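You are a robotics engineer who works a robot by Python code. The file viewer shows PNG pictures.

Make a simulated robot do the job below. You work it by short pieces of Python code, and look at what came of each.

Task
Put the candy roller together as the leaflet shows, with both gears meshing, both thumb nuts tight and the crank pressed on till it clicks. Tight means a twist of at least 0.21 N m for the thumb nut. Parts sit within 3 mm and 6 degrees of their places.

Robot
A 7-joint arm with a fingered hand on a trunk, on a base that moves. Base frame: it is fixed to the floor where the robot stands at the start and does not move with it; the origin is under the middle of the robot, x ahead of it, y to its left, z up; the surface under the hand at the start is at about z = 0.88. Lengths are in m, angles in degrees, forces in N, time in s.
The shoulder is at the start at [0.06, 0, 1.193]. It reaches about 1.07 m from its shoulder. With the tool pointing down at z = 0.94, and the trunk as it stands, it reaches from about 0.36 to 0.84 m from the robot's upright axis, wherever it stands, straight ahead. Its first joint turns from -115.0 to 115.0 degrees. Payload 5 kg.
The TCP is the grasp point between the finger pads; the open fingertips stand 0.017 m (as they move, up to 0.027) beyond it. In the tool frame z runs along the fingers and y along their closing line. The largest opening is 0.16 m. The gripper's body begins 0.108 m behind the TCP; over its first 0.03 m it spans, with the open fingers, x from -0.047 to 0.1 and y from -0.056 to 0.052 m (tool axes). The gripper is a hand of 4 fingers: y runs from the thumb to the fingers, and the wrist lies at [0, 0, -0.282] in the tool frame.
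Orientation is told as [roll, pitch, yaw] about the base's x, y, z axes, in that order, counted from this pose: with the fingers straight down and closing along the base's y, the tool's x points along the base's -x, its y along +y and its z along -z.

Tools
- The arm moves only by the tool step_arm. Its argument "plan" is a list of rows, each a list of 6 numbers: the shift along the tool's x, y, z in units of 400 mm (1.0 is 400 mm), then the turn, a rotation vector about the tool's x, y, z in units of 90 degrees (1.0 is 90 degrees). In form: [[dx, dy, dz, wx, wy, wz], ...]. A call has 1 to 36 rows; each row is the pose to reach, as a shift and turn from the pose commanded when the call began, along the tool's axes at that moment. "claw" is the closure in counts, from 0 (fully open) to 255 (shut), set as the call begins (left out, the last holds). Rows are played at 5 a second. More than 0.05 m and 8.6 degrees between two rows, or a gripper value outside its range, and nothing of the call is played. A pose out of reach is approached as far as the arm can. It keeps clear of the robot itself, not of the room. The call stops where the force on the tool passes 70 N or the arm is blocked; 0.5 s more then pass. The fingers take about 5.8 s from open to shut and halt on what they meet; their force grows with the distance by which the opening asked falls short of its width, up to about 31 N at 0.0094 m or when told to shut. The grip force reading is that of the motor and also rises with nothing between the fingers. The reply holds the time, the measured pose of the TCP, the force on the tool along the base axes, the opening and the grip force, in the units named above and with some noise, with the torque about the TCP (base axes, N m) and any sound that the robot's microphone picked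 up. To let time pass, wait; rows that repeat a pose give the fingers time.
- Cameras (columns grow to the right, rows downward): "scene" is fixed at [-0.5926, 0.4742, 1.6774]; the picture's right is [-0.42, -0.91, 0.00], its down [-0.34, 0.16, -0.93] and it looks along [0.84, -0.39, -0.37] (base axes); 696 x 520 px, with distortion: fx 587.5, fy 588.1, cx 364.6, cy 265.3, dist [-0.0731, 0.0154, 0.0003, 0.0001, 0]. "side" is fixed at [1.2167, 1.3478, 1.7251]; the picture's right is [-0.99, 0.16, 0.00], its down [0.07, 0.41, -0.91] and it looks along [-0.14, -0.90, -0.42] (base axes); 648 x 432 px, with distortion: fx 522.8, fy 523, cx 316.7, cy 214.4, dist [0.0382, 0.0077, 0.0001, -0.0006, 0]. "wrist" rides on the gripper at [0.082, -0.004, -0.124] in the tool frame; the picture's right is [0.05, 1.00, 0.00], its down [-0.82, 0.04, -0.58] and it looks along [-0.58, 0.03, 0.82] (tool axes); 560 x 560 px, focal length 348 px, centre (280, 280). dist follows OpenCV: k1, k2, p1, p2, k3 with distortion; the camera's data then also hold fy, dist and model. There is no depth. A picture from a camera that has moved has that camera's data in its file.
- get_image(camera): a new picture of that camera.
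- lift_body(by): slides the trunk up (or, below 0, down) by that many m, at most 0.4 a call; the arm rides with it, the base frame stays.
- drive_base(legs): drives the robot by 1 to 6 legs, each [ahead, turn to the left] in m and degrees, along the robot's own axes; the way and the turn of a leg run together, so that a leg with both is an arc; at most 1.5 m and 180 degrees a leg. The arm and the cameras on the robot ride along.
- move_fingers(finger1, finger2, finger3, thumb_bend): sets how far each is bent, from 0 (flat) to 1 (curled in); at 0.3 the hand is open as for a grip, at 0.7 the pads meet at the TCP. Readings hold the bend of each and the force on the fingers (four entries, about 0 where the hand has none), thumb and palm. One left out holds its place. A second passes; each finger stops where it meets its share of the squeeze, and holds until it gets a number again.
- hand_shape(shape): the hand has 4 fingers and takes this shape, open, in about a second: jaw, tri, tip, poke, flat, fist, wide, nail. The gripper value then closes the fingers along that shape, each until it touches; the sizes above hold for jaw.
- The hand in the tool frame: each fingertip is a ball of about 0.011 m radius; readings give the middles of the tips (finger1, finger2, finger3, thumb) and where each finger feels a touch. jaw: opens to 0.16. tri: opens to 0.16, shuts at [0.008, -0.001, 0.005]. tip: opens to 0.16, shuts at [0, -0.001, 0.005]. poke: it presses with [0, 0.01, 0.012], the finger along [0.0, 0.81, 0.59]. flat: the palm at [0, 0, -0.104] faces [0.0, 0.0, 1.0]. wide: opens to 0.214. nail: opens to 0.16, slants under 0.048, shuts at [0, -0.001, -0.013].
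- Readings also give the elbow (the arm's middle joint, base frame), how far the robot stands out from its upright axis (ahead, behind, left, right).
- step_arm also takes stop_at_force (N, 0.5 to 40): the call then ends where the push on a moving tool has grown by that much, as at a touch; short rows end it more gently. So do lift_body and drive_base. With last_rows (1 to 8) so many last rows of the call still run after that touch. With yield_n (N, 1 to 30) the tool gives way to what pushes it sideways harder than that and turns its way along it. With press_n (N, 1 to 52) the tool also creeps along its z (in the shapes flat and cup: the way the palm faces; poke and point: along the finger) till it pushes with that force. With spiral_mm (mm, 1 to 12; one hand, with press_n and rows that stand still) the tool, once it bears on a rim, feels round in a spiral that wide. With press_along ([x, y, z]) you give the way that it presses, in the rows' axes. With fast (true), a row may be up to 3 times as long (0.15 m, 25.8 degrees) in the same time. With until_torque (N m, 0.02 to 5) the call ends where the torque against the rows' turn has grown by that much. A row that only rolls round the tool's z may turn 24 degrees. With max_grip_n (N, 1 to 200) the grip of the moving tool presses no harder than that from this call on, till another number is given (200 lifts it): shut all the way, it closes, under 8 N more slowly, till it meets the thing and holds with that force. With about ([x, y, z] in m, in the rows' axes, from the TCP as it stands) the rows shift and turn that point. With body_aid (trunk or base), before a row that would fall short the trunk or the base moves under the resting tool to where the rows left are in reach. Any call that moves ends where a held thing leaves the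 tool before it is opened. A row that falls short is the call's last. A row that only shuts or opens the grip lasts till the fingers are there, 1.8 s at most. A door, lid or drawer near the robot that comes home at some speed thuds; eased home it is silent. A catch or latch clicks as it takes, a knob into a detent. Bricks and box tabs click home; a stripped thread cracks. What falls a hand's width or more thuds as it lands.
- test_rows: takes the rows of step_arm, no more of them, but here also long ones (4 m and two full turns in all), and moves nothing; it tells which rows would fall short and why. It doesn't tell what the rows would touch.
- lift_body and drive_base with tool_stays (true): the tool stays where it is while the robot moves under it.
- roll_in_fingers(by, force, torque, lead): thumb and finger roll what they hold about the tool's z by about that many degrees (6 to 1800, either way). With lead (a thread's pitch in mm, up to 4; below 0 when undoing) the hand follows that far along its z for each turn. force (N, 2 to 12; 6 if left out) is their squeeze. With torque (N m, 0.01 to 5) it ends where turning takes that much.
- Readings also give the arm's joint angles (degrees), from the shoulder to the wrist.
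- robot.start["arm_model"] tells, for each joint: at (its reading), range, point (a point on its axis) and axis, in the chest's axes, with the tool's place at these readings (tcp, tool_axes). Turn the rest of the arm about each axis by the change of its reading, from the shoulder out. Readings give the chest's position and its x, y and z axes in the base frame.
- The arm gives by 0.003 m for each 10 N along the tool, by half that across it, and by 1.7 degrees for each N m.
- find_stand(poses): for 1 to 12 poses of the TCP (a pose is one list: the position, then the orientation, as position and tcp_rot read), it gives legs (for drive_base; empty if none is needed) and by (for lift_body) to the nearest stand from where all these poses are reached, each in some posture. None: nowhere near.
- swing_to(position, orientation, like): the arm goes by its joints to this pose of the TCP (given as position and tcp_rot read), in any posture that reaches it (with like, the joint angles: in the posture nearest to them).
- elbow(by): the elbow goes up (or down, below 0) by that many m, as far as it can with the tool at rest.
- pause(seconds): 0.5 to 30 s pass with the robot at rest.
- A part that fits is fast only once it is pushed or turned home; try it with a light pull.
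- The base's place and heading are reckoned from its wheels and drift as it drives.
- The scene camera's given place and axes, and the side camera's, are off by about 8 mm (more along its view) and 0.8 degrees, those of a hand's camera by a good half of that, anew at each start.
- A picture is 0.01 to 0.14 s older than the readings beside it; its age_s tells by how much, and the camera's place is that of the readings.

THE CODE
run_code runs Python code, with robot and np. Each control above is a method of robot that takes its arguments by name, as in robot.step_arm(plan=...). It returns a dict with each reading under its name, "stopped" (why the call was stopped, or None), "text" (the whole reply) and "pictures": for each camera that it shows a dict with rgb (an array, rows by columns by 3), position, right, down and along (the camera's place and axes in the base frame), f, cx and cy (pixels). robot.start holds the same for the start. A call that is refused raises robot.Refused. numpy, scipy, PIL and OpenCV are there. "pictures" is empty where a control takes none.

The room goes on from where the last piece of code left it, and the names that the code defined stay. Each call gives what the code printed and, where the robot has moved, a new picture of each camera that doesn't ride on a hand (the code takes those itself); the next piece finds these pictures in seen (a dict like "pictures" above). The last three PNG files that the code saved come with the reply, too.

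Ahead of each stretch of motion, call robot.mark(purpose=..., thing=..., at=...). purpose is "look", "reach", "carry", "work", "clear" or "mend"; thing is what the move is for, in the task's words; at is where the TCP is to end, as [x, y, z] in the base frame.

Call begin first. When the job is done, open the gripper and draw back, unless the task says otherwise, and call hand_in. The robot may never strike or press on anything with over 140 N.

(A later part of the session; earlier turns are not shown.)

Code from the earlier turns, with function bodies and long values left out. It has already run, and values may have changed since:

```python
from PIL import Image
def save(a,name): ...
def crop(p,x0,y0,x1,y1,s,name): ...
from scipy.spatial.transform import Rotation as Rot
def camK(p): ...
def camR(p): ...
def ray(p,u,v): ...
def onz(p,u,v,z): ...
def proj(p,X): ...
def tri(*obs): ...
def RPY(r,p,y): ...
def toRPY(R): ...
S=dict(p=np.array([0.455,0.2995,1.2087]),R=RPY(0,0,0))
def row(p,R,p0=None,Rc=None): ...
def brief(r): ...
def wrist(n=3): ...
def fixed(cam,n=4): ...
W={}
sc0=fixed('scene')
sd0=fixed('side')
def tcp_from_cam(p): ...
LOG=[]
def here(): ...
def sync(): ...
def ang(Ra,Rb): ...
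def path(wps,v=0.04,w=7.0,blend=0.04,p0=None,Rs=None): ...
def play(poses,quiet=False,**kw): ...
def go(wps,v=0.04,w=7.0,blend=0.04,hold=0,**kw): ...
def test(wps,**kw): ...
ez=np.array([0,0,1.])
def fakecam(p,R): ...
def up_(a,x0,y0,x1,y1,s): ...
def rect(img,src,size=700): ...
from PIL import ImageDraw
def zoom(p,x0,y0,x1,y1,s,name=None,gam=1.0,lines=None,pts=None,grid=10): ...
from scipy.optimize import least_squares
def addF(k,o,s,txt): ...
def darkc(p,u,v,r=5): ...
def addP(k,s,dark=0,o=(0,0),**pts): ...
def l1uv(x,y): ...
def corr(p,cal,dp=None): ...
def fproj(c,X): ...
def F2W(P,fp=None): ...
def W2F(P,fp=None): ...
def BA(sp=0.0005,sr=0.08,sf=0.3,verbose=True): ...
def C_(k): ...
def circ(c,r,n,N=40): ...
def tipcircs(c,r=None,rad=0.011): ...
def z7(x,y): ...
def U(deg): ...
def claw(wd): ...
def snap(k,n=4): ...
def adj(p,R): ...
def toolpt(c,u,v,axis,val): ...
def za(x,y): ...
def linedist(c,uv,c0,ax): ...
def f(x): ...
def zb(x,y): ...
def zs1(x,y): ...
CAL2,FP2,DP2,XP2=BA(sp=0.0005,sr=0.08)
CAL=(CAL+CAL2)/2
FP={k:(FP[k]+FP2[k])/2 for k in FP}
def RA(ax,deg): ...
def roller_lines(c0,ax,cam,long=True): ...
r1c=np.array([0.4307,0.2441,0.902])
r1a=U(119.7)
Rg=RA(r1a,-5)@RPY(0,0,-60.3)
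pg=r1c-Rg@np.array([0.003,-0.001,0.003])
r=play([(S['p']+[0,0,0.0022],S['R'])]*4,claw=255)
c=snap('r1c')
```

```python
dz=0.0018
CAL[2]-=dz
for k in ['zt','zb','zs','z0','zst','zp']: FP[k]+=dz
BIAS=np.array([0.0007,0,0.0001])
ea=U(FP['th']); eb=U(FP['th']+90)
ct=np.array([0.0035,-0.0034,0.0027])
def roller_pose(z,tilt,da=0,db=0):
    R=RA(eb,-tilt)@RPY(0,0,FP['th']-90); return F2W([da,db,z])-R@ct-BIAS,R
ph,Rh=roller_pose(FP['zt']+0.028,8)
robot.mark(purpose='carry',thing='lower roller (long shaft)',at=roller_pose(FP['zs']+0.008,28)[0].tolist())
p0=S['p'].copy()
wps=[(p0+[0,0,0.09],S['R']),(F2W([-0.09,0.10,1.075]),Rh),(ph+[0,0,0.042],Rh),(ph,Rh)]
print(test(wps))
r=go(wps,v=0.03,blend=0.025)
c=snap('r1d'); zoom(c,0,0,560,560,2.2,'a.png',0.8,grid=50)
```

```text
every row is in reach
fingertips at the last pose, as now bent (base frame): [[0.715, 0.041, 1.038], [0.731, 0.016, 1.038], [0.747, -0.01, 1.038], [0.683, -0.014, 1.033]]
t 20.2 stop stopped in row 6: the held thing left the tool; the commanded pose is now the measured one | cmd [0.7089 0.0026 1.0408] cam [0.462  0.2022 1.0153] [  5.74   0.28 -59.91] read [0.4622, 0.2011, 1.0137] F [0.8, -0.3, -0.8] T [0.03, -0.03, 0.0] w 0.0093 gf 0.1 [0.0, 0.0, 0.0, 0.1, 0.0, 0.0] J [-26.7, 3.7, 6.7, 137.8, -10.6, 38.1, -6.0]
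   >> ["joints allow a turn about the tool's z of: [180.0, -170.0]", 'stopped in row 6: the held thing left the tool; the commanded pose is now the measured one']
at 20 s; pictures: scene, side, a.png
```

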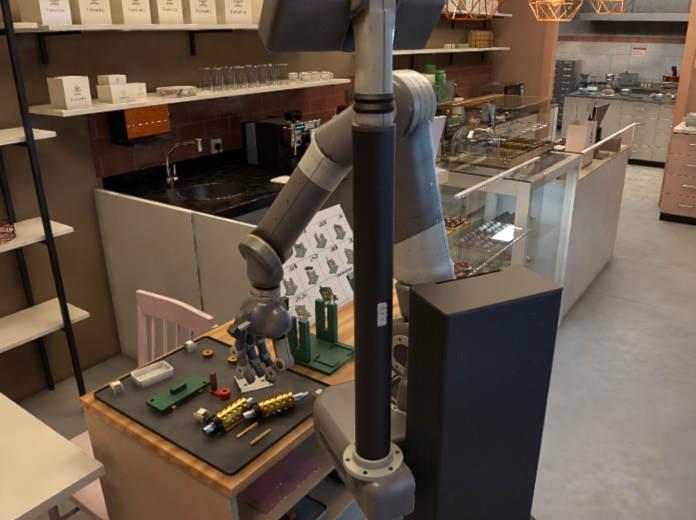

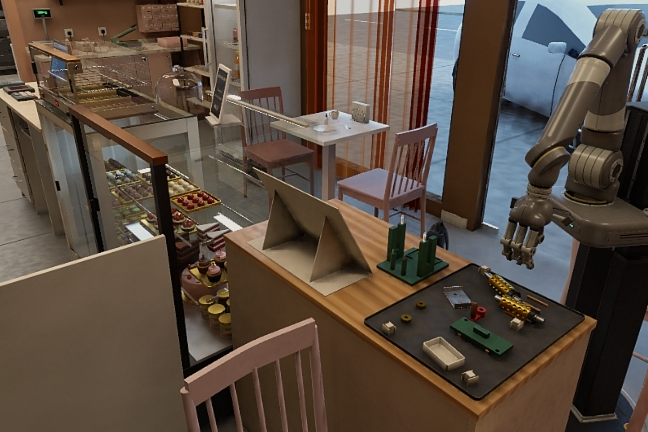

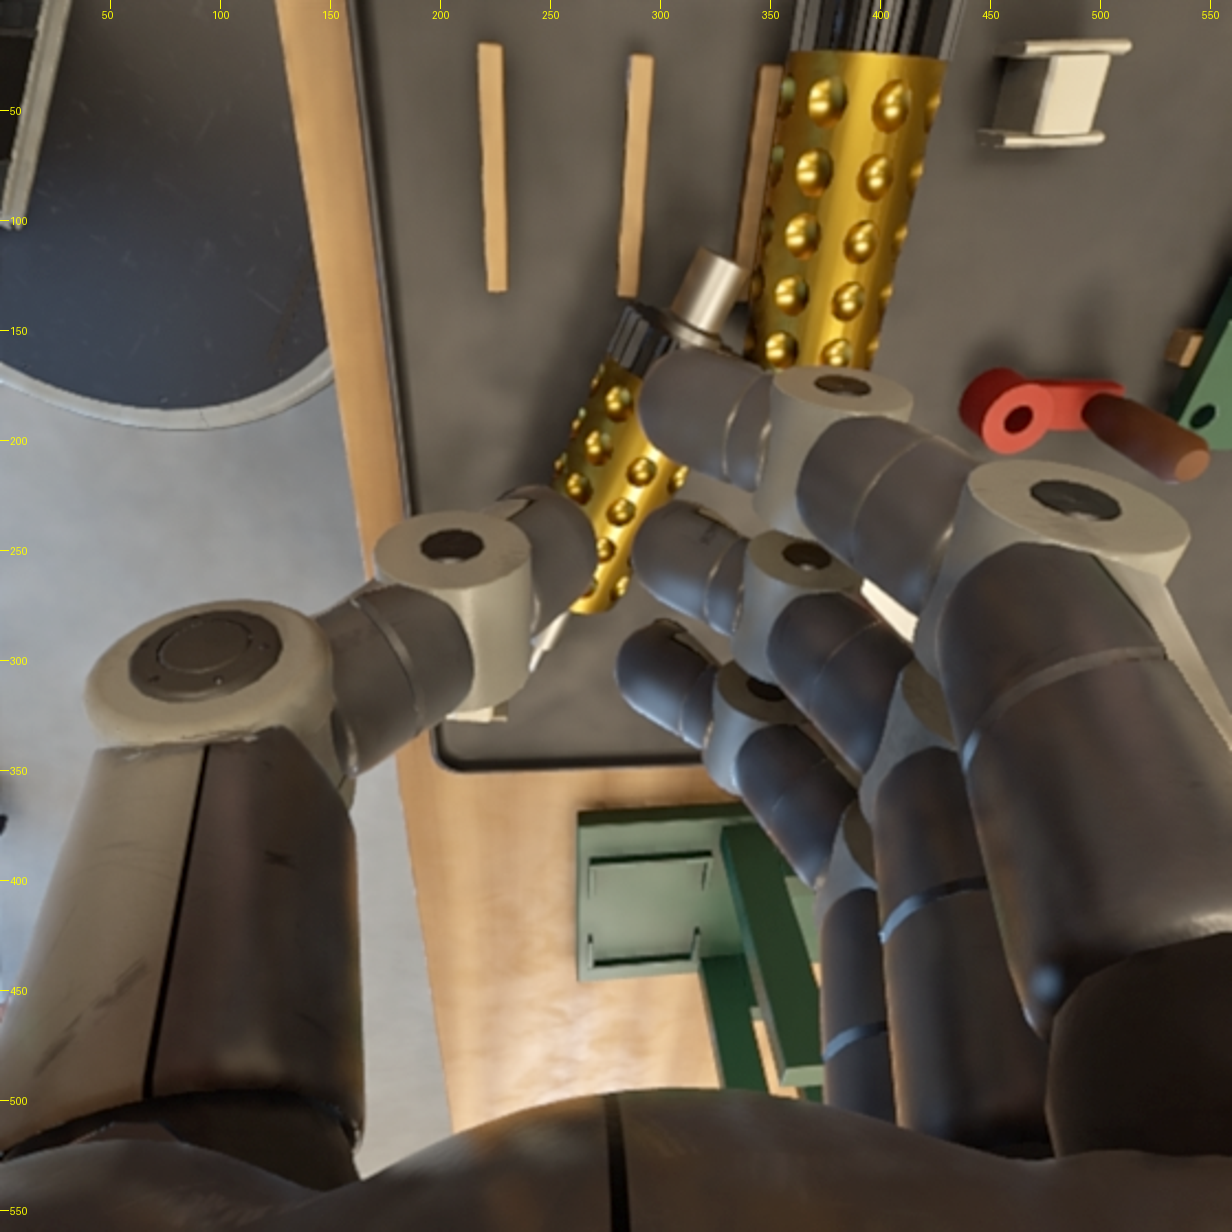

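```python
print(S['r']['text'])
hp,hR=here(); S['p']=(hp+np.array(S['r']['position'])+LOG[-1][1])/3; S['R']=hR; print(hp,toRPY(hR))
c=snap('r1e'); zoom(c,140,0,560,360,3,'a.png',0.8,grid=50)
sc1=fixed('scene'); sd1=fixed('side')
save(np.vstack([np.hstack([zoom(q,180,360,340,460,5,grid=0) for q in (sc0,sc1)]),np.hstack([zoom(q,420,250,580,350,5,grid=0,gam=.7) for q in (sd0,sd1)])]),'b.png')
```

```text
time_s: 20.2
position: [0.4622, 0.2011, 1.0137]
tcp_rot: [5.7, 0.4, -60.0]
ft_force: [0.8, -0.3, -0.8]
ft_torque: [0.03, -0.03, 0.0]
grip_width: 0.0093
finger_force: 0.1
shape: jaw
bend: [0.69, 0.68, 0.69, 0.67]
finger forces: [0.0, 0.0, 0.0, 0.1, 0.0, 0.0]
fingertips: [[0.0306, 0.012, 0.0061], [0.0004, 0.0141, 0.0057], [-0.0304, 0.0126, 0.0055], [-0.0003, -0.0172, 0.0035]]
joint angles: [-26.7, 3.7, 6.7, 137.8, -10.6, 38.1, -6.0]
elbow: [0.2082, 0.0347, 1.5765]
joints allow a turn about the tool's z of: [180.0, -170.0]
trunk travel left (down, up): [-0.802, 0.188]
robot x, y, heading: [0.0929, -0.0023, 0.1]
stands out: [0.442, 0.302, 0.345, 0.345]
chest position: [0.0942, -0.0003, 1.1929]
chest axes: [[1.0, 0.0006, 0.0002], [-0.0006, 1.0, 0.0005], [-0.0002, -0.0005, 1.0]]
stopped in row 6: the held thing left the tool; the commanded pose is now the measured one
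[0.4622 0.2028 1.0132] [  5.6485   0.257  -59.8048]
at 20 s; pictures: a.png, b.png
```

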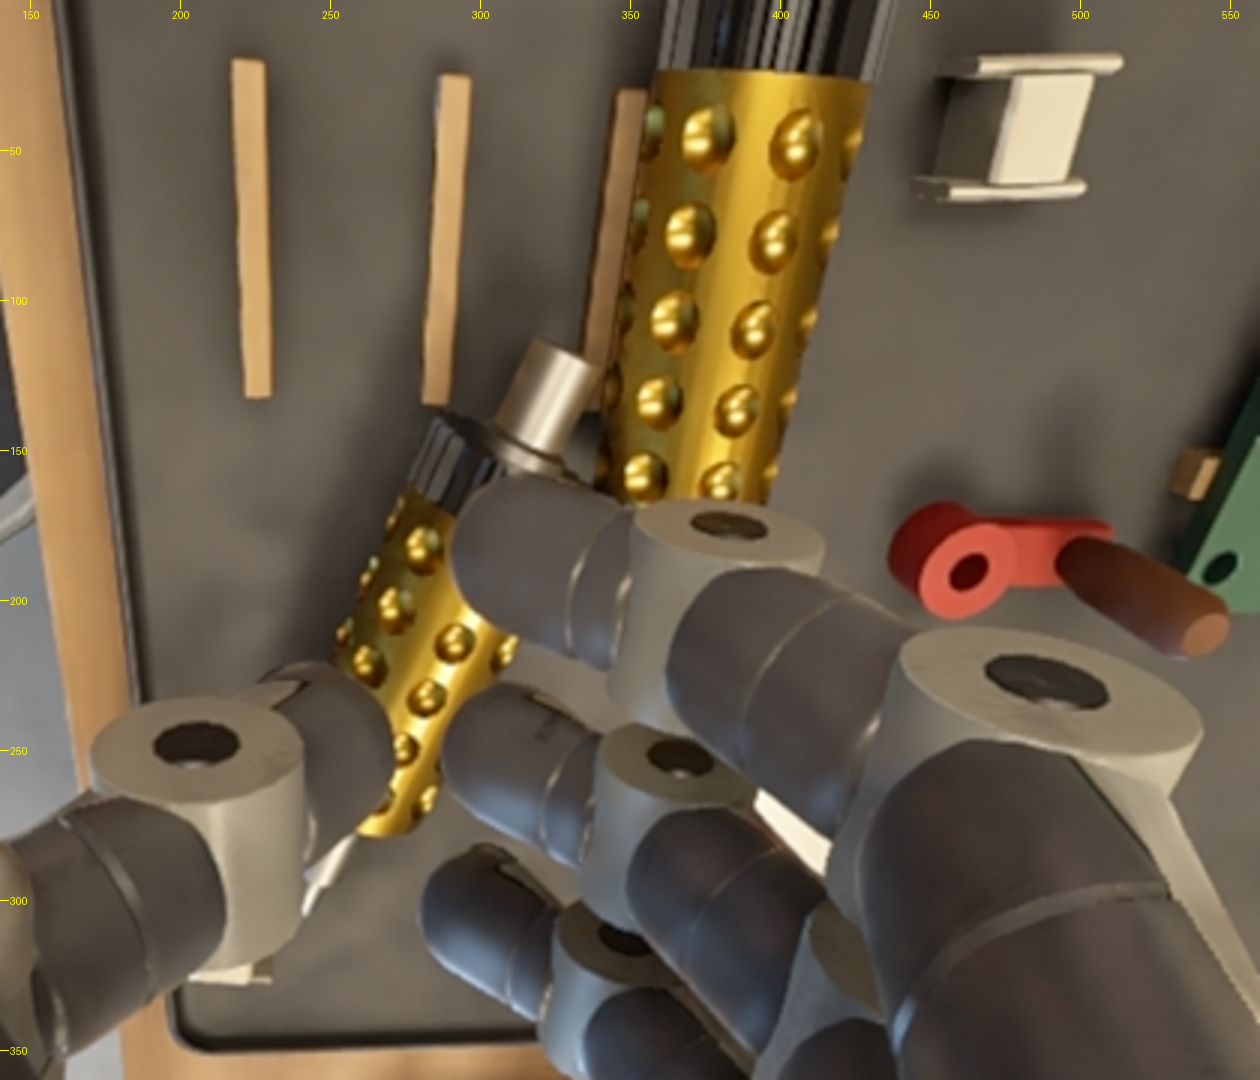

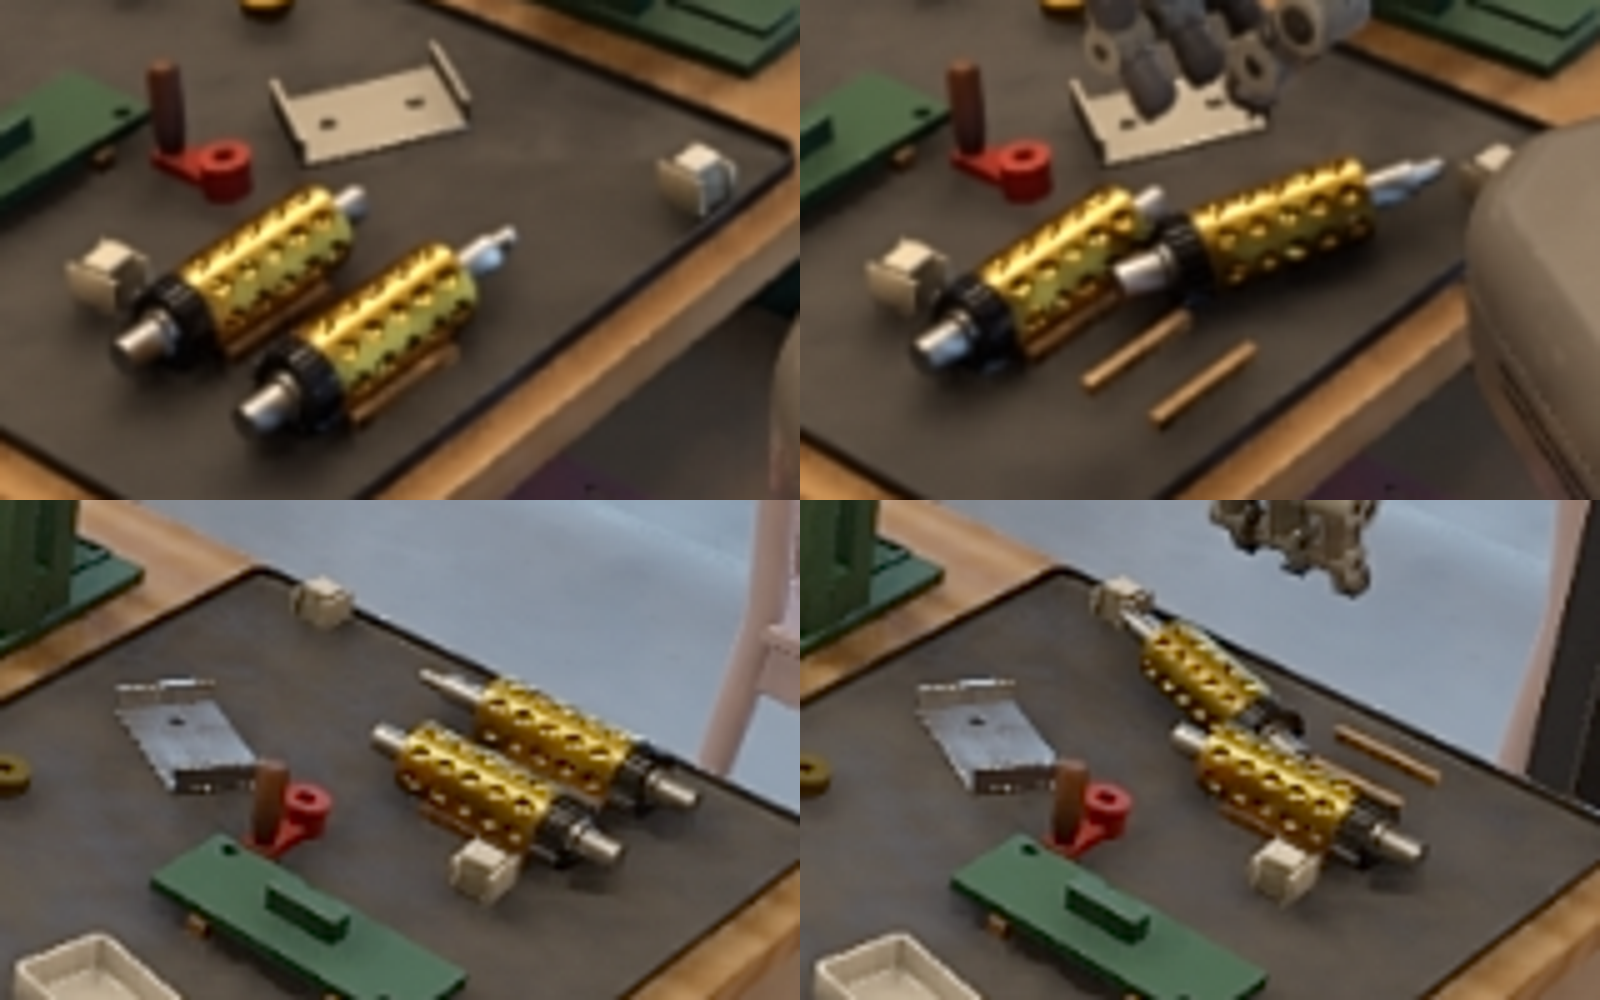

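```python
c=corr(W['r1e'],CAL)
A=onz(c,140+568/3,352/3,0.9045); B=onz(c,140+299/3,905/3,0.904); print(A,B,np.linalg.norm(A-B))
r1a=(A-B)/np.linalg.norm(A-B); r1a[2]=0; r1c=A-0.0705*r1a; print(r1c,np.degrees(np.arctan2(r1a[1],r1a[0])))
r2c=np.array([0.495,0.2812,0.9045]); r2a=U(120)
zoom(c,180,0,450,340,3,'a.png',0.8,grid=50,lines=roller_lines(r1c,r1a,c)+roller_lines(r2c,r2a,c,False))
e2=r2c-0.0705*r2a; n1=np.cross(r1a,ez); print('roller2 end rel',(e2-r1c)@r1a,(e2-r1c)@n1, (r2c-0.047*r2a-r1c)@r1a,(r2c-0.047*r2a-r1c)@n1)
```

```text
[0.4766 0.2543 0.9045] [0.5021 0.0969 0.904 ] 0.1594755442078141
[0.4879 0.1847 0.9045] 99.19836504568124
roller2 end rel 0.02819707473316025 0.04748219080152943 0.050165132018379015 0.03913659133132763
at 20 s; pictures: a.png
```

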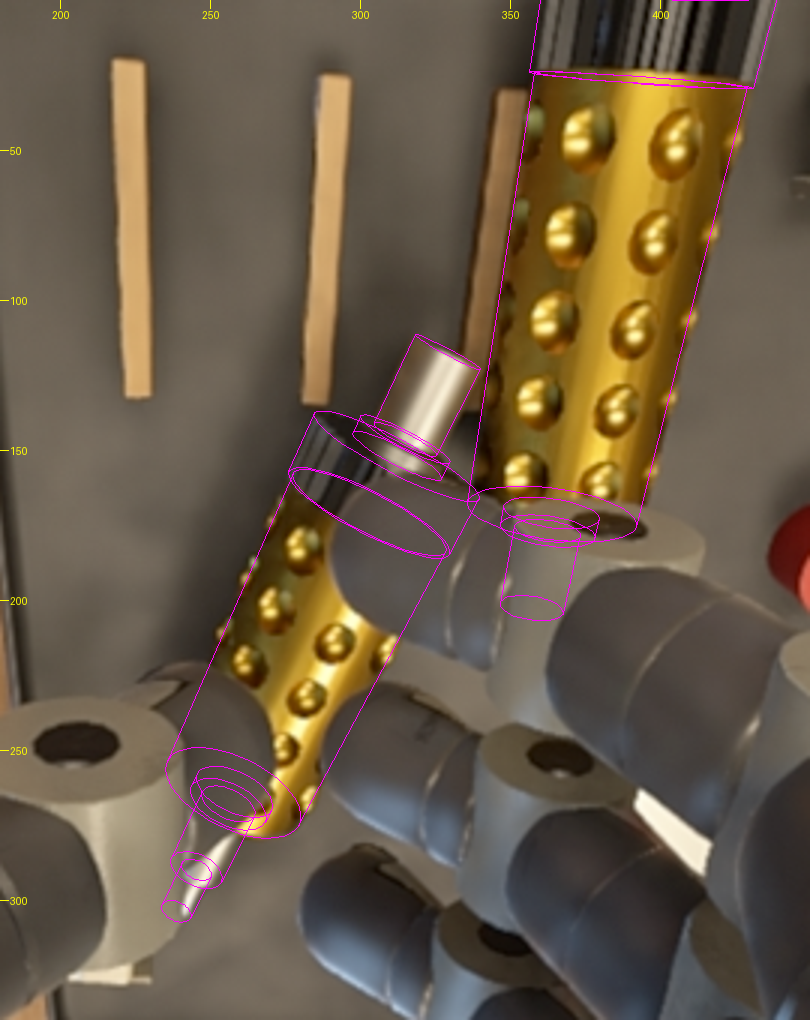

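```python
for uv in [(281,134),(289.3,135),(221.5,132.5),(230.5,132.3),(286.5,25),(297,25.5),(192,300),(183,200),(229,327)]:
    X=onz(c,*uv,0.889 if uv[1]<310 else .906); print(uv,X,round((X-r1c)@r1a,4),round((X-r1c)@n1,4))
```

```text
(281, 134) [0.4596 0.2275 0.889 ] 0.0468 -0.0211
(289.3, 135) [0.4648 0.23   0.889 ] 0.0484 -0.0156
(221.5, 132.5) [0.4253 0.2069 0.889 ] 0.0319 -0.0583
(230.5, 132.3) [0.4303 0.2102 0.889 ] 0.0344 -0.0528
(286.5, 25) [0.429  0.2791 0.889 ] 0.1025 -0.0431
(297, 25.5) [0.4342 0.2823 0.889 ] 0.1049 -0.0374
(192, 300) [0.4701 0.0673 0.889 ] -0.1131 -0.0363
(183, 200) [0.4237 0.1501 0.889 ] -0.0239 -0.0689
(229, 327) [0.5075 0.0682 0.906 ] -0.1181 0.0008
at 20 s; pictures: none, as the robot has not moved
```

```python
def play(poses,quiet=False,**kw):
    rows=[row(p,R) for p,R in poses]
    r=robot.step_arm(plan=rows,**kw)
    hp,hR=here(); rp=np.array(r['position'])
    if 'commanded pose is now' in r['text']: S['p'],S['R']=(hp+rp)/2,hR
    else: S['p'],S['R']=np.array(poses[-1][0],float),poses[-1][1]
    LOG.append((r,hp,hR,S['p'].copy(),S['R'].copy())); S['r']=r
    if not quiet: show(r,hp,hR)
    return r
def show(r,hp=None,hR=None):
    if hp is None: hp,hR=here()
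    print('t',r['time_s'],'stop',r['stopped'],'| cmd',S['p'],'cam-cmd',((hp-S['p'])*1e3).round(1),'read-cmd',((r['position']-S['p'])*1e3).round(1),toRPY(hR).round(1),'F',r['ft_force'],'T',r['ft_torque'],'w',r['grip_width'],'gf',r['finger_force'],r['finger forces'],'J',[round(j) for j in r['joint angles']])
    extra=[l for l in r['text'].split('\n') if l.split(':')[0] not in robot.start and not l.startswith('joints allow') and not l.startswith('stopped')]
    if extra: print('   >>',extra)
Rg=RPY(0,0,99.2-180); pg=r1c-Rg@np.array([0.018,-0.0015,0]); pg[2]=0.9035; pg-=BIAS
robot.mark(purpose='mend',thing='lower roller (long shaft)',at=pg.tolist())
r=go([(pg+[0,0,0.045],Rg)],v=0.012,claw=claw(0.050))
c=snap('r1f'); zoom(c,100,0,500,400,2.5,'a.png',0.8,grid=50,lines=roller_lines(r1c,r1a,c)+roller_lines(r2c,r2a,c,False))
```

```text
t 22.6 stop None | cmd [0.4915 0.1672 0.9484] cam-cmd [-0.5 -0.4 -0.5] read-cmd [-0.9  0.3 -0.9] [  0.1   0.1 -81. ] F [0.1, -1.2, 0.0] T [0.02, -0.03, -0.02] w 0.0508 gf 0.1 [0.1, 0.0, 0.0, 0.0, 0.0, 0.0] J [-25, 17, 1, 134, -9, 34, 9]
at 23 s; pictures: scene, side, a.png
```

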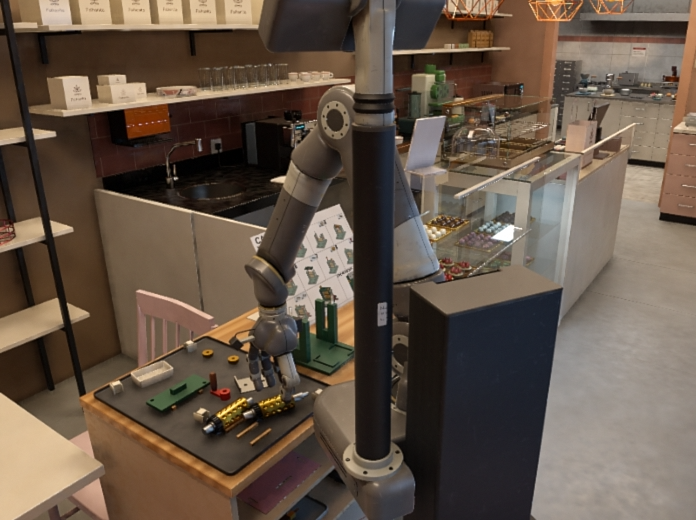

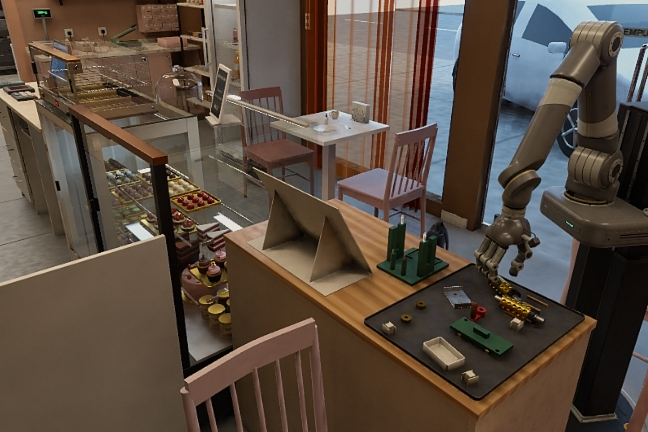

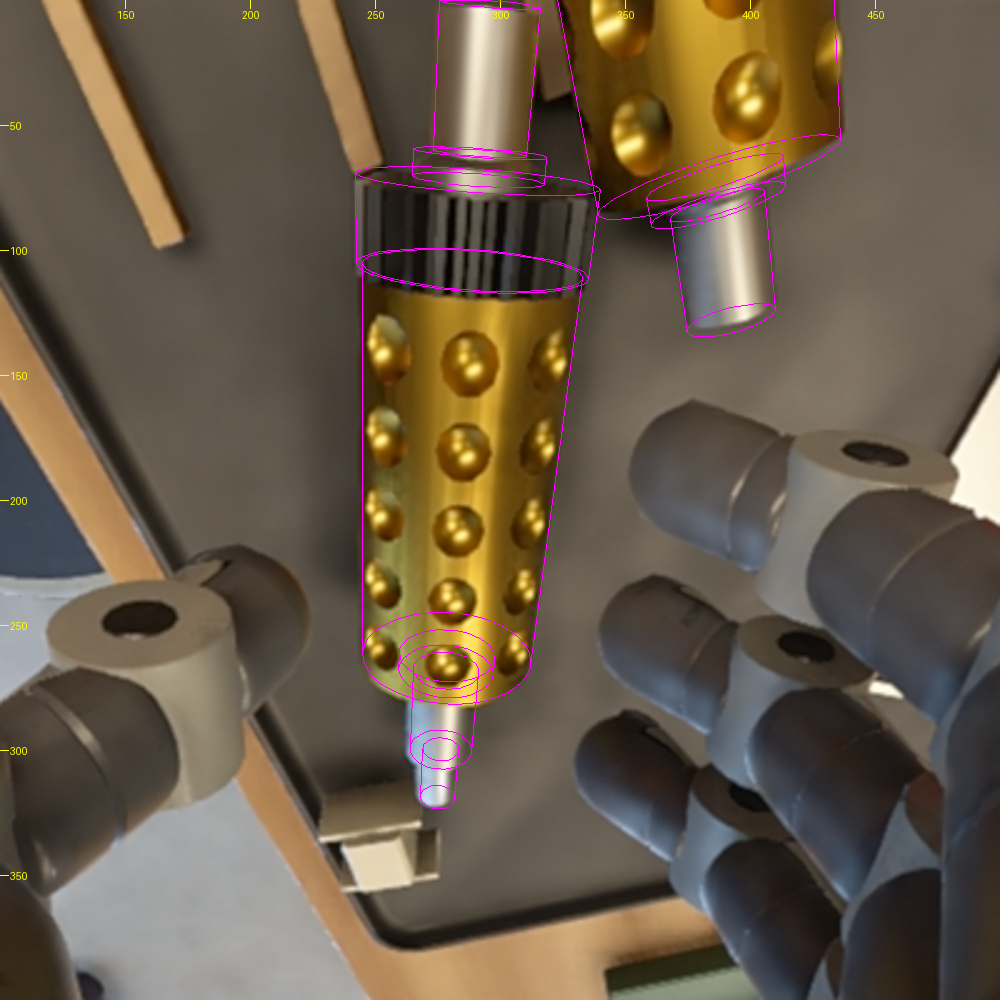

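```python
BIAS=np.array([-0.0003,0,-0.0004])
pg=r1c-Rg@np.array([0.018,-0.0015,0]); pg[2]=0.9032; pg-=BIAS
r=go([(pg,Rg)],v=0.014)
r=play([(pg,Rg)]*2,claw=255,max_grip_n=14); print(r['fingertips'])
pl=pg+[0,0,0.008]-0.003*r1a
r=play([(pg+[0,0,0.003]-0.0015*r1a,Rg),(pl,Rg),(pl,Rg),(pl,Rg)]); print(r['fingertips'])
c=snap('r1g'); zoom(c,100,0,500,400,2.5,'a.png',0.8,grid=50,lines=roller_lines(r1c+pl-pg,r1a,c))
```

```text
t 24.2 stop None | cmd [0.4925 0.1672 0.9036] cam-cmd [-0.5  1.  -0.5] read-cmd [-1.   0.4 -0.3] [  0.2   0.  -81. ] F [-0.4, -0.1, 0.7] T [-0.01, -0.01, 0.01] w 0.0508 gf 0.1 [0.0, 0.3, 0.2, 0.0, 0.1, 0.1] J [-25, 23, 1, 134, -8, 26, 12]
   >> ['touch: [-, [-0.0011, 0.0351, 0.0197], -, -]']
t 25.6 stop None | cmd [0.4925 0.1672 0.9036] cam-cmd [-0.8  0.7 -0.9] read-cmd [-1.4  0.1 -0.5] [  0.1   0.  -81. ] F [-2.3, 0.9, 0.4] T [-0.01, 0.03, -0.01] w 0.0349 gf 13.6 [3.7, 4.1, 4.0, 0.0, 14.5, 0.0] J [-25, 23, 1, 134, -8, 26, 12]
   >> ['mean force: [-0.89, 0.05, 0.71]', 'touch: [[0.0306, 0.0182, 0.0041], [-0.0001, 0.0188, 0.0048], [-0.0301, 0.0177, 0.0047], [-0.0002, -0.0222, 0.0037]]']
[[0.0302, 0.027, 0.0063], [0.0007, 0.0272, 0.0064], [-0.0298, 0.0265, 0.0053], [0.0002, -0.0299, 0.0041]]
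t 26.5 stop None | cmd [0.493  0.1642 0.9116] cam-cmd [ 1.1  0.6 -3. ] read-cmd [ 0.6 -0.1 -4.7] [  0.1  -0.2 -81. ] F [0.2, -0.4, -8.4] T [-0.12, -0.03, 0.0] w 0.0346 gf 14.1 [4.2, 4.1, 4.1, 0.2, 12.3, 0.0] J [-25, 22, 1, 134, -8, 27, 11]
   >> ['mean force: [0.21, 0.02, -8.88]', 'touch: [[0.0289, 0.0198, 0.005], [0.0003, 0.0177, 0.0053], [-0.0301, 0.0184, 0.0035], [0.0004, -0.0196, 0.003]]']
[[0.0302, 0.027, 0.0063], [0.0007, 0.0272, 0.0064], [-0.0298, 0.0265, 0.0053], [0.0002, -0.0299, 0.0041]]
at 27 s; pictures: scene, side, a.png
```

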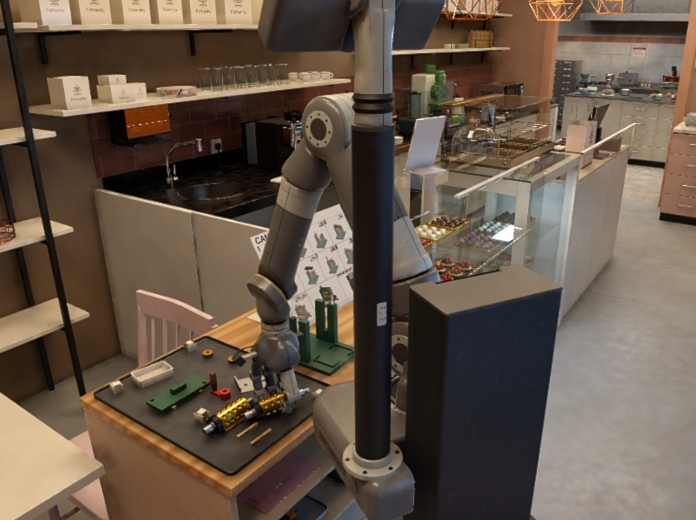

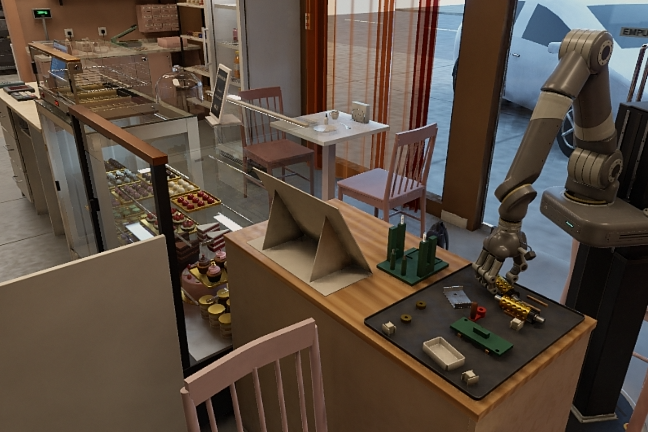

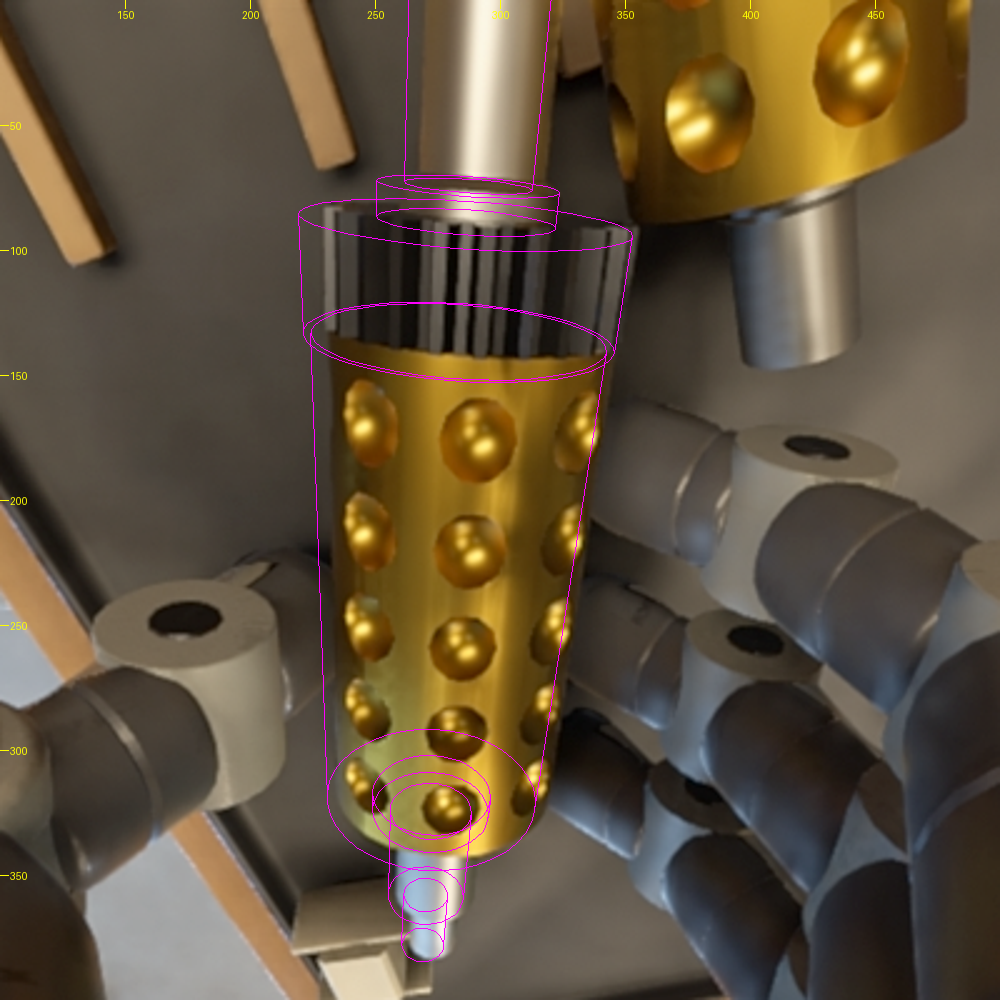

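```python
from scipy.ndimage import map_coordinates, gaussian_filter
def Box(lo,hi,R=np.eye(3),t=np.zeros(3),e=True):
    lo=np.array(lo,float);hi=np.array(hi,float); return dict(k='b',c=R@((lo+hi)/2)+t,h=np.abs(hi-lo)/2,R=R,e=e)
def Cyl(a,b,r,R=np.eye(3),t=np.zeros(3),e=True): return dict(k='c',a=R@np.array(a,float)+t,b=R@np.array(b,float)+t,r=r,e=e)
def samples(pr,cam,n=None):
    P=[];T=[];N=[]
    if pr['k']=='b':
        for ax in range(3):
            m=n[ax] if n else max(3,min(25,int(pr['h'][ax]*2/0.0015))); N.append(m); t=np.linspace(-1,1,m+2)[1:-1]
            for s1 in(-1,1):
                for s2 in(-1,1):
                    q=np.zeros((m,3)); q[:,ax]=t; q[:,(ax+1)%3]=s1; q[:,(ax+2)%3]=s2
                    P.append((q*pr['h'])@pr['R'].T+pr['c']); T.append(np.tile(pr['R'][:,ax],(m,1)))
    else:
        ax=pr['b']-pr['a']; L=np.linalg.norm(ax); ax=ax/L; r=pr['r']
        v=cam['position']-pr['a']; v=v-(v@ax)*ax; d=max(np.linalg.norm(v),1e-9); v=v/d; u=np.cross(ax,v); d=max(d,r*1.001)
        m=n[0] if n else max(2,min(30,int(L/0.0015))); m2=n[1] if n else max(16,min(60,int(r*6.28/0.0015))); N=[m,m2]; t=np.linspace(0,L,m+2)[1:-1,None]
        for sg in(1,-1): P.append(pr['a']+t*ax+r*(v*r/d+sg*u*np.sqrt(1-(r/d)**2))); T.append(np.tile(ax,(m,1)))
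        t=np.linspace(0,2*np.pi,m2,endpoint=False)[:,None]
        for e in(pr['a'],pr['b']): P.append(e+r*(np.cos(t)*u+np.sin(t)*v)); T.append(-np.sin(t)*u+np.cos(t)*v)
    return np.vstack(P),np.vstack(T),N
def visible(P,prs,cam,eps=0.00012):
    D=cam['position']-P; vis=np.ones(len(P),bool)
    with np.errstate(all='ignore'):
        for pr in prs:
            if pr.get('ghost'): continue
            if pr['k']=='b':
                o=(P-pr['c'])@pr['R']; d=D@pr['R']; h=pr['h']-eps; t1=(-h-o)/d;t2=(h-o)/d
                a=np.minimum(t1,t2).max(1); b=np.maximum(t1,t2).min(1)
            else:
                ax=pr['b']-pr['a']; L=np.linalg.norm(ax); ax=ax/L; o=P-pr['a']; oz=o@ax; dz_=D@ax; op=o-oz[:,None]*ax; dp=D-dz_[:,None]*ax
                A=(dp*dp).sum(1);B=(op*dp).sum(1);Cc=(op*op).sum(1)-(pr['r']-eps)**2; q=np.sqrt(B*B-A*Cc)
                t1=(eps-oz)/dz_;t2=(L-eps-oz)/dz_; a=np.maximum((-B-q)/A,np.minimum(t1,t2)); b=np.minimum((-B+q)/A,np.maximum(t1,t2))
            vis&=~((a<b)&(b>0)&(a<1))
    return vis
def handprims(c,r=None,m=0.002):
    r=r or c['raw'].get('r') or S['r']; out=[]; R,t=c['R'],c['tcp']
    for i,q in enumerate(r['fingertips']):
        q=np.array(q)
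        if i<3:
            j1=np.array([q[0],np.interp(q[1],[.012,.038,.09,.125],[.03,.053,.095,.115]),q[2]-.02]); j2=np.array([q[0],np.interp(q[1],[.012,.038,.09,.125],[.049,.062,.082,.09]),q[2]-.056]); j3=np.array([q[0],.042,-.105]); rr=[.0115,.0135,.0135]
        else:
            j1=np.array([q[0],np.interp(-q[1],[.017,.041,.092],[.027,.047,.088])*-1,-.019]); j2=np.array([0,-np.interp(-q[1],[.017,.041,.092],[.052,.07,.08]),-.052]); j3=np.array([0,-.04,-.11]); rr=[.013,.016,.018]
        e=q+(q-j1)/np.linalg.norm(q-j1)*0.012
        out+=[Cyl(e,j1,rr[0]+m,R,t,False),Cyl(j1,j2,rr[1]+m,R,t,False),Cyl(j2,j3,rr[2]+m,R,t,False),Cyl(j1-[.015+m,0,0],j1+[.015+m,0,0],.012+m,R,t,False),Cyl(j2-[.016+m,0,0],j2+[.016+m,0,0],rr[2]+m,R,t,False)]
    return out
def efit(cams,model,x0,sig,ranges=(6,3,2,1.5),occ=None,thr=5,verbose=True,hand=True):
    """model(x,i)->(prims, cam or None); fits x to image edges"""
    x0=np.array(x0,float); x=x0.copy(); sig=np.array(sig,float)
    ims=[[gaussian_filter(255*(c['rgb'][...,k]/255.)**0.7,0.6) for k in range(3)] for c in cams]
    for rg in ranges:
        data=[]
        for i,c in enumerate(cams):
            prs=model(x,i); ss=[samples(p,c) for p in prs if p['e']]; P=np.vstack([s[0] for s in ss]);T=np.vstack([s[1] for s in ss]);N=[s[2] for s in ss]
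            vis=visible(P,prs+(handprims(c) if hand and 'tcp' in c else [])+(occ(i) if occ else []),c); pj=fproj if 'tcp' in c else proj
            q=pj(c,P); t=pj(c,P+1e-4*T)-q; t/=np.linalg.norm(t,axis=1)[:,None]+1e-12; n=np.c_[-t[:,1],t[:,0]]
            vis&=(q>rg+1).all(1)&(q[:,0]<c['rgb'].shape[1]-rg-1)&(q[:,1]<(492 if 'tcp' in c else c['rgb'].shape[0]-rg-1))&((P-c['position'])@c['along']>0.02)
            s=np.arange(-rg-.5,rg+.51,0.25); Q=q[:,None,:]+s[None,:,None]*n[:,None,:]-0.5
            I=np.stack([map_coordinates(im,[Q[...,1],Q[...,0]],order=1,mode='nearest') for im in ims[i]],-1)
            G=np.linalg.norm(I[:,4:]-I[:,:-4],axis=-1); sc_=s[2:-2]; G=gaussian_filter(G,(0,1))
            pk=np.zeros_like(G,bool); pk[:,1:-1]=(G[:,1:-1]>=G[:,:-2])&(G[:,1:-1]>G[:,2:])
            j=(np.sqrt(G)*pk*np.exp(-.5*(sc_/rg)**2)).argmax(1); ar=np.arange(len(j)); g=G[ar,j]; ok=vis&pk[ar,j]&(g>thr); j=np.clip(j,1,G.shape[1]-2)
            den=G[ar,j-1]-2*G[ar,j]+G[ar,j+1]; off=sc_[j]+0.125*(G[ar,j-1]-G[ar,j+1])/np.where(np.abs(den)>1e-9,den,1)
            data.append((N,ok,(q+off[:,None]*n)[ok],n[ok],np.minimum(1,g[ok]/20),vis))
        def res(x):
            out=[]
            for i,c in enumerate(cams):
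                N,ok,m,n,wt,_=data[i]; P=np.vstack([samples(p,c,k)[0] for p,k in zip([p for p in model(x,i) if p['e']],N)])[ok]
                out.append((((fproj if 'tcp' in c else proj)(c,P)-m)*n).sum(1)*wt/0.4 if ok.any() else np.zeros(0))
            return np.concatenate(out+[(x-x0)/sig*1.0])
        so=least_squares(res,x,x_scale=sig,loss='cauchy' if rg<4 else 'soft_l1',f_scale=1.5,max_nfev=12,diff_step=None); x=so.x
    sd_=np.sqrt(np.diag(np.linalg.pinv(so.jac.T@so.jac)))
    if verbose: print('fit',x.round(5).tolist(),'sd',sd_.round(5).tolist(),'n',[int(d[1].sum()) for d in data],'med',round(float(np.median(np.abs(so.fun))*0.4),2))
    return x
def over(c,prs,box,s,name=None,gam=0.7,grid=50,occ=[]):
    x0,y0,x1,y1=box; x0=max(0,x0);y0=max(0,y0); im=Image.fromarray(zoom(c,x0,y0,x1,y1,s,None,gam,grid=grid)); d=ImageDraw.Draw(im)
    P=np.vstack([samples(p,c)[0] for p in prs if p['e']]); v=visible(P,prs+occ+(handprims(c) if 'tcp' in c else []),c)&((P-c['position'])@c['along']>0.02)
    if v.any():
        for q in (proj(c,P[v])-[x0,y0])*s: d.ellipse([q[0]-1,q[1]-1,q[0]+1,q[1]+1],fill=(255,0,255))
    if name: im.save(name)
    return np.array(im)
RP=dict(j=.0705,col=.0513,g1=.0475,g0=.034,b0=-.047,sh=-.075,tip=-.091,rb=.0195,rg=.0205,rj=.0077,rc=.011,rt=.0045)
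def rollerprims(R,t,long=True,q=None):
    q=q or RP
    pf=[(q['sh'] if long else -q['j'],-q['col'],q['rj']),(-q['col'],q['b0'],q['rc']),(q['b0'],q['g0'],q['rb']),(q['g0'],q['g1'],q['rg']),(q['g1'],q['col'],q['rc']),(q['col'],q['j'],q['rj'])]+([(q['tip'],q['sh'],q['rt'])] if long else [])
    return [Cyl([a,0,0],[b,0,0],r,R,t) for a,b,r in pf]
def RV(v): return Rot.from_rotvec(np.radians(np.array(v,float))).as_matrix()
def inhand(c,x): return c['R']@RV(x[3:6]),c['tcp']+c['R']@np.array(x[:3])
def snap(k,n=4):
    W[k]=wrist(n); W[k]['r']=S['r']; return corr(W[k],CAL)
def fitroller(c,x0,long=True): return efit([c],lambda x,i:rollerprims(*inhand(c,x),long),x0,[.004,.004,.004,.01,3,3],ranges=(10,6,3,2,1.5))
W['r1g']['r']=S['r']; c=corr(W['r1g'],CAL)
xg=fitroller(c,[.018,-.001,.003,0,0,0]); print('world',inhand(c,xg)[1])
for i,l in enumerate(LOG):
    if l[0]['time_s']==18.7: W['r1c']['r']=l[0]
    if l[0]['time_s']==22.6: W['r1f']['r']=l[0]
    if l[0]['time_s']==16.9: W['r1b']['r']=l[0]
    if l[0]['time_s']==15.0: W['r1a']['r']=l[0]
    if l[0]['time_s']==20.2: W['r1e']['r']=l[0]
for k in ['s0','s1','f1','f2','f3','l1']: W[k]['r']=robot.start
for k,x0 in [('r1c',[.003,-.0034,.003,0,0,0]),('r1b',[.003,0,.003,0,0,0]),('r1f',[.018,-.001,.044,0,0,0])]:
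    c2=corr(W[k],CAL); x=fitroller(c2,x0); print(k,inhand(c2,x)[1])
_=over(c,rollerprims(*inhand(c,xg)),(150,0,450,400),2.5,'a.png')
```

```text
fit [0.01694, -0.00108, 0.00167, -0.0, -3.53134, 0.09267] sd [4e-05, 3e-05, 0.0001, 0.01, 0.09003, 0.02806] n [179] med 0.31
world [0.4904 0.1814 0.9068]
fit [0.0029, -0.00317, 0.00224, -0.0, -0.07495, -0.63285] sd [5e-05, 3e-05, 0.0001, 0.01, 0.06919, 0.03888] n [213] med 0.36
r1c [0.4301 0.2442 0.9032]
fit [0.0033, -0.00019, 0.00232, -0.0, 0.02541, -0.75109] sd [5e-05, 3e-05, 9e-05, 0.01, 0.07143, 0.02818] n [242] med 0.31
r1b [0.4307 0.244  0.9049]
fit [0.01737, -0.00074, 0.04342, -0.0, 0.37537, 0.18888] sd [4e-05, 3e-05, 0.00013, 0.01, 0.10797, 0.0342] n [267] med 0.27
r1f [0.4876 0.1839 0.9045]
at 27 s; pictures: a.png
```

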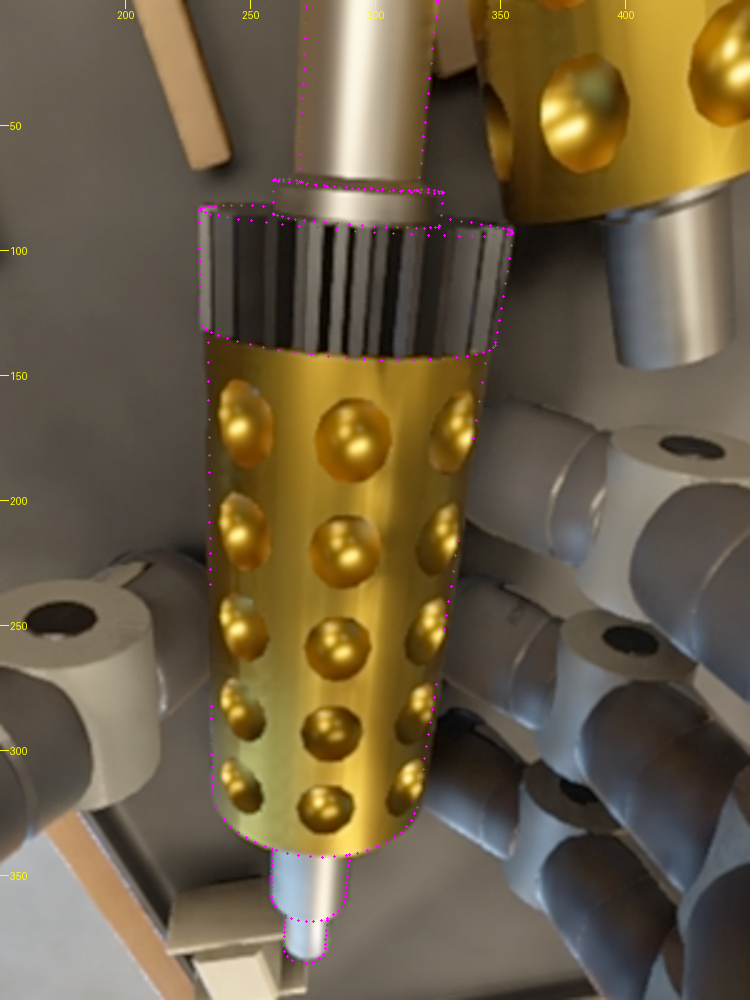

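```python
r=go([(pl-0.018*n1,Rg)],v=0.005,hold=2); print(r['fingertips'])
c=snap('r1h'); xh=fitroller(c,xg); print('z at TCP',xg[2]+xg[0]*np.radians(xg[4]),xh[2]+xh[0]*np.radians(xh[4]),inhand(c,xh)[1])
```

```text
t 28.8 stop None | cmd [0.4753 0.1614 0.9116] cam-cmd [ 0.6  0.1 -1.3] read-cmd [ 0.3  0.2 -0.5] [  0.1  -0.  -81. ] F [1.0, -0.8, -7.6] T [-0.05, -0.05, -0.04] w 0.0348 gf 13.9 [4.6, 4.4, 3.9, 0.0, 12.3, 0.1] J [-26, 21, 1, 137, -8, 26, 12]
   >> ['mean force: [0.41, 0.04, -8.23]', 'touch: [[0.03, 0.0195, 0.0056], [0.0001, 0.0181, 0.005], [-0.0293, 0.0188, 0.0027], [-0.0002, -0.0201, 0.0028]]']
[[0.0302, 0.027, 0.0063], [0.0007, 0.0272, 0.0064], [-0.0298, 0.0265, 0.0053], [0.0002, -0.0299, 0.0041]]
fit [0.01766, -0.0012, 0.00195, -0.0, -5.74286, 0.00329] sd [3e-05, 3e-05, 9e-05, 0.01, 0.08339, 0.03285] n [233] med 0.29
z at TCP 0.000624234425745935 0.00017622922924475357 [0.4719 0.1787 0.9083]
at 29 s; pictures: scene, side
```

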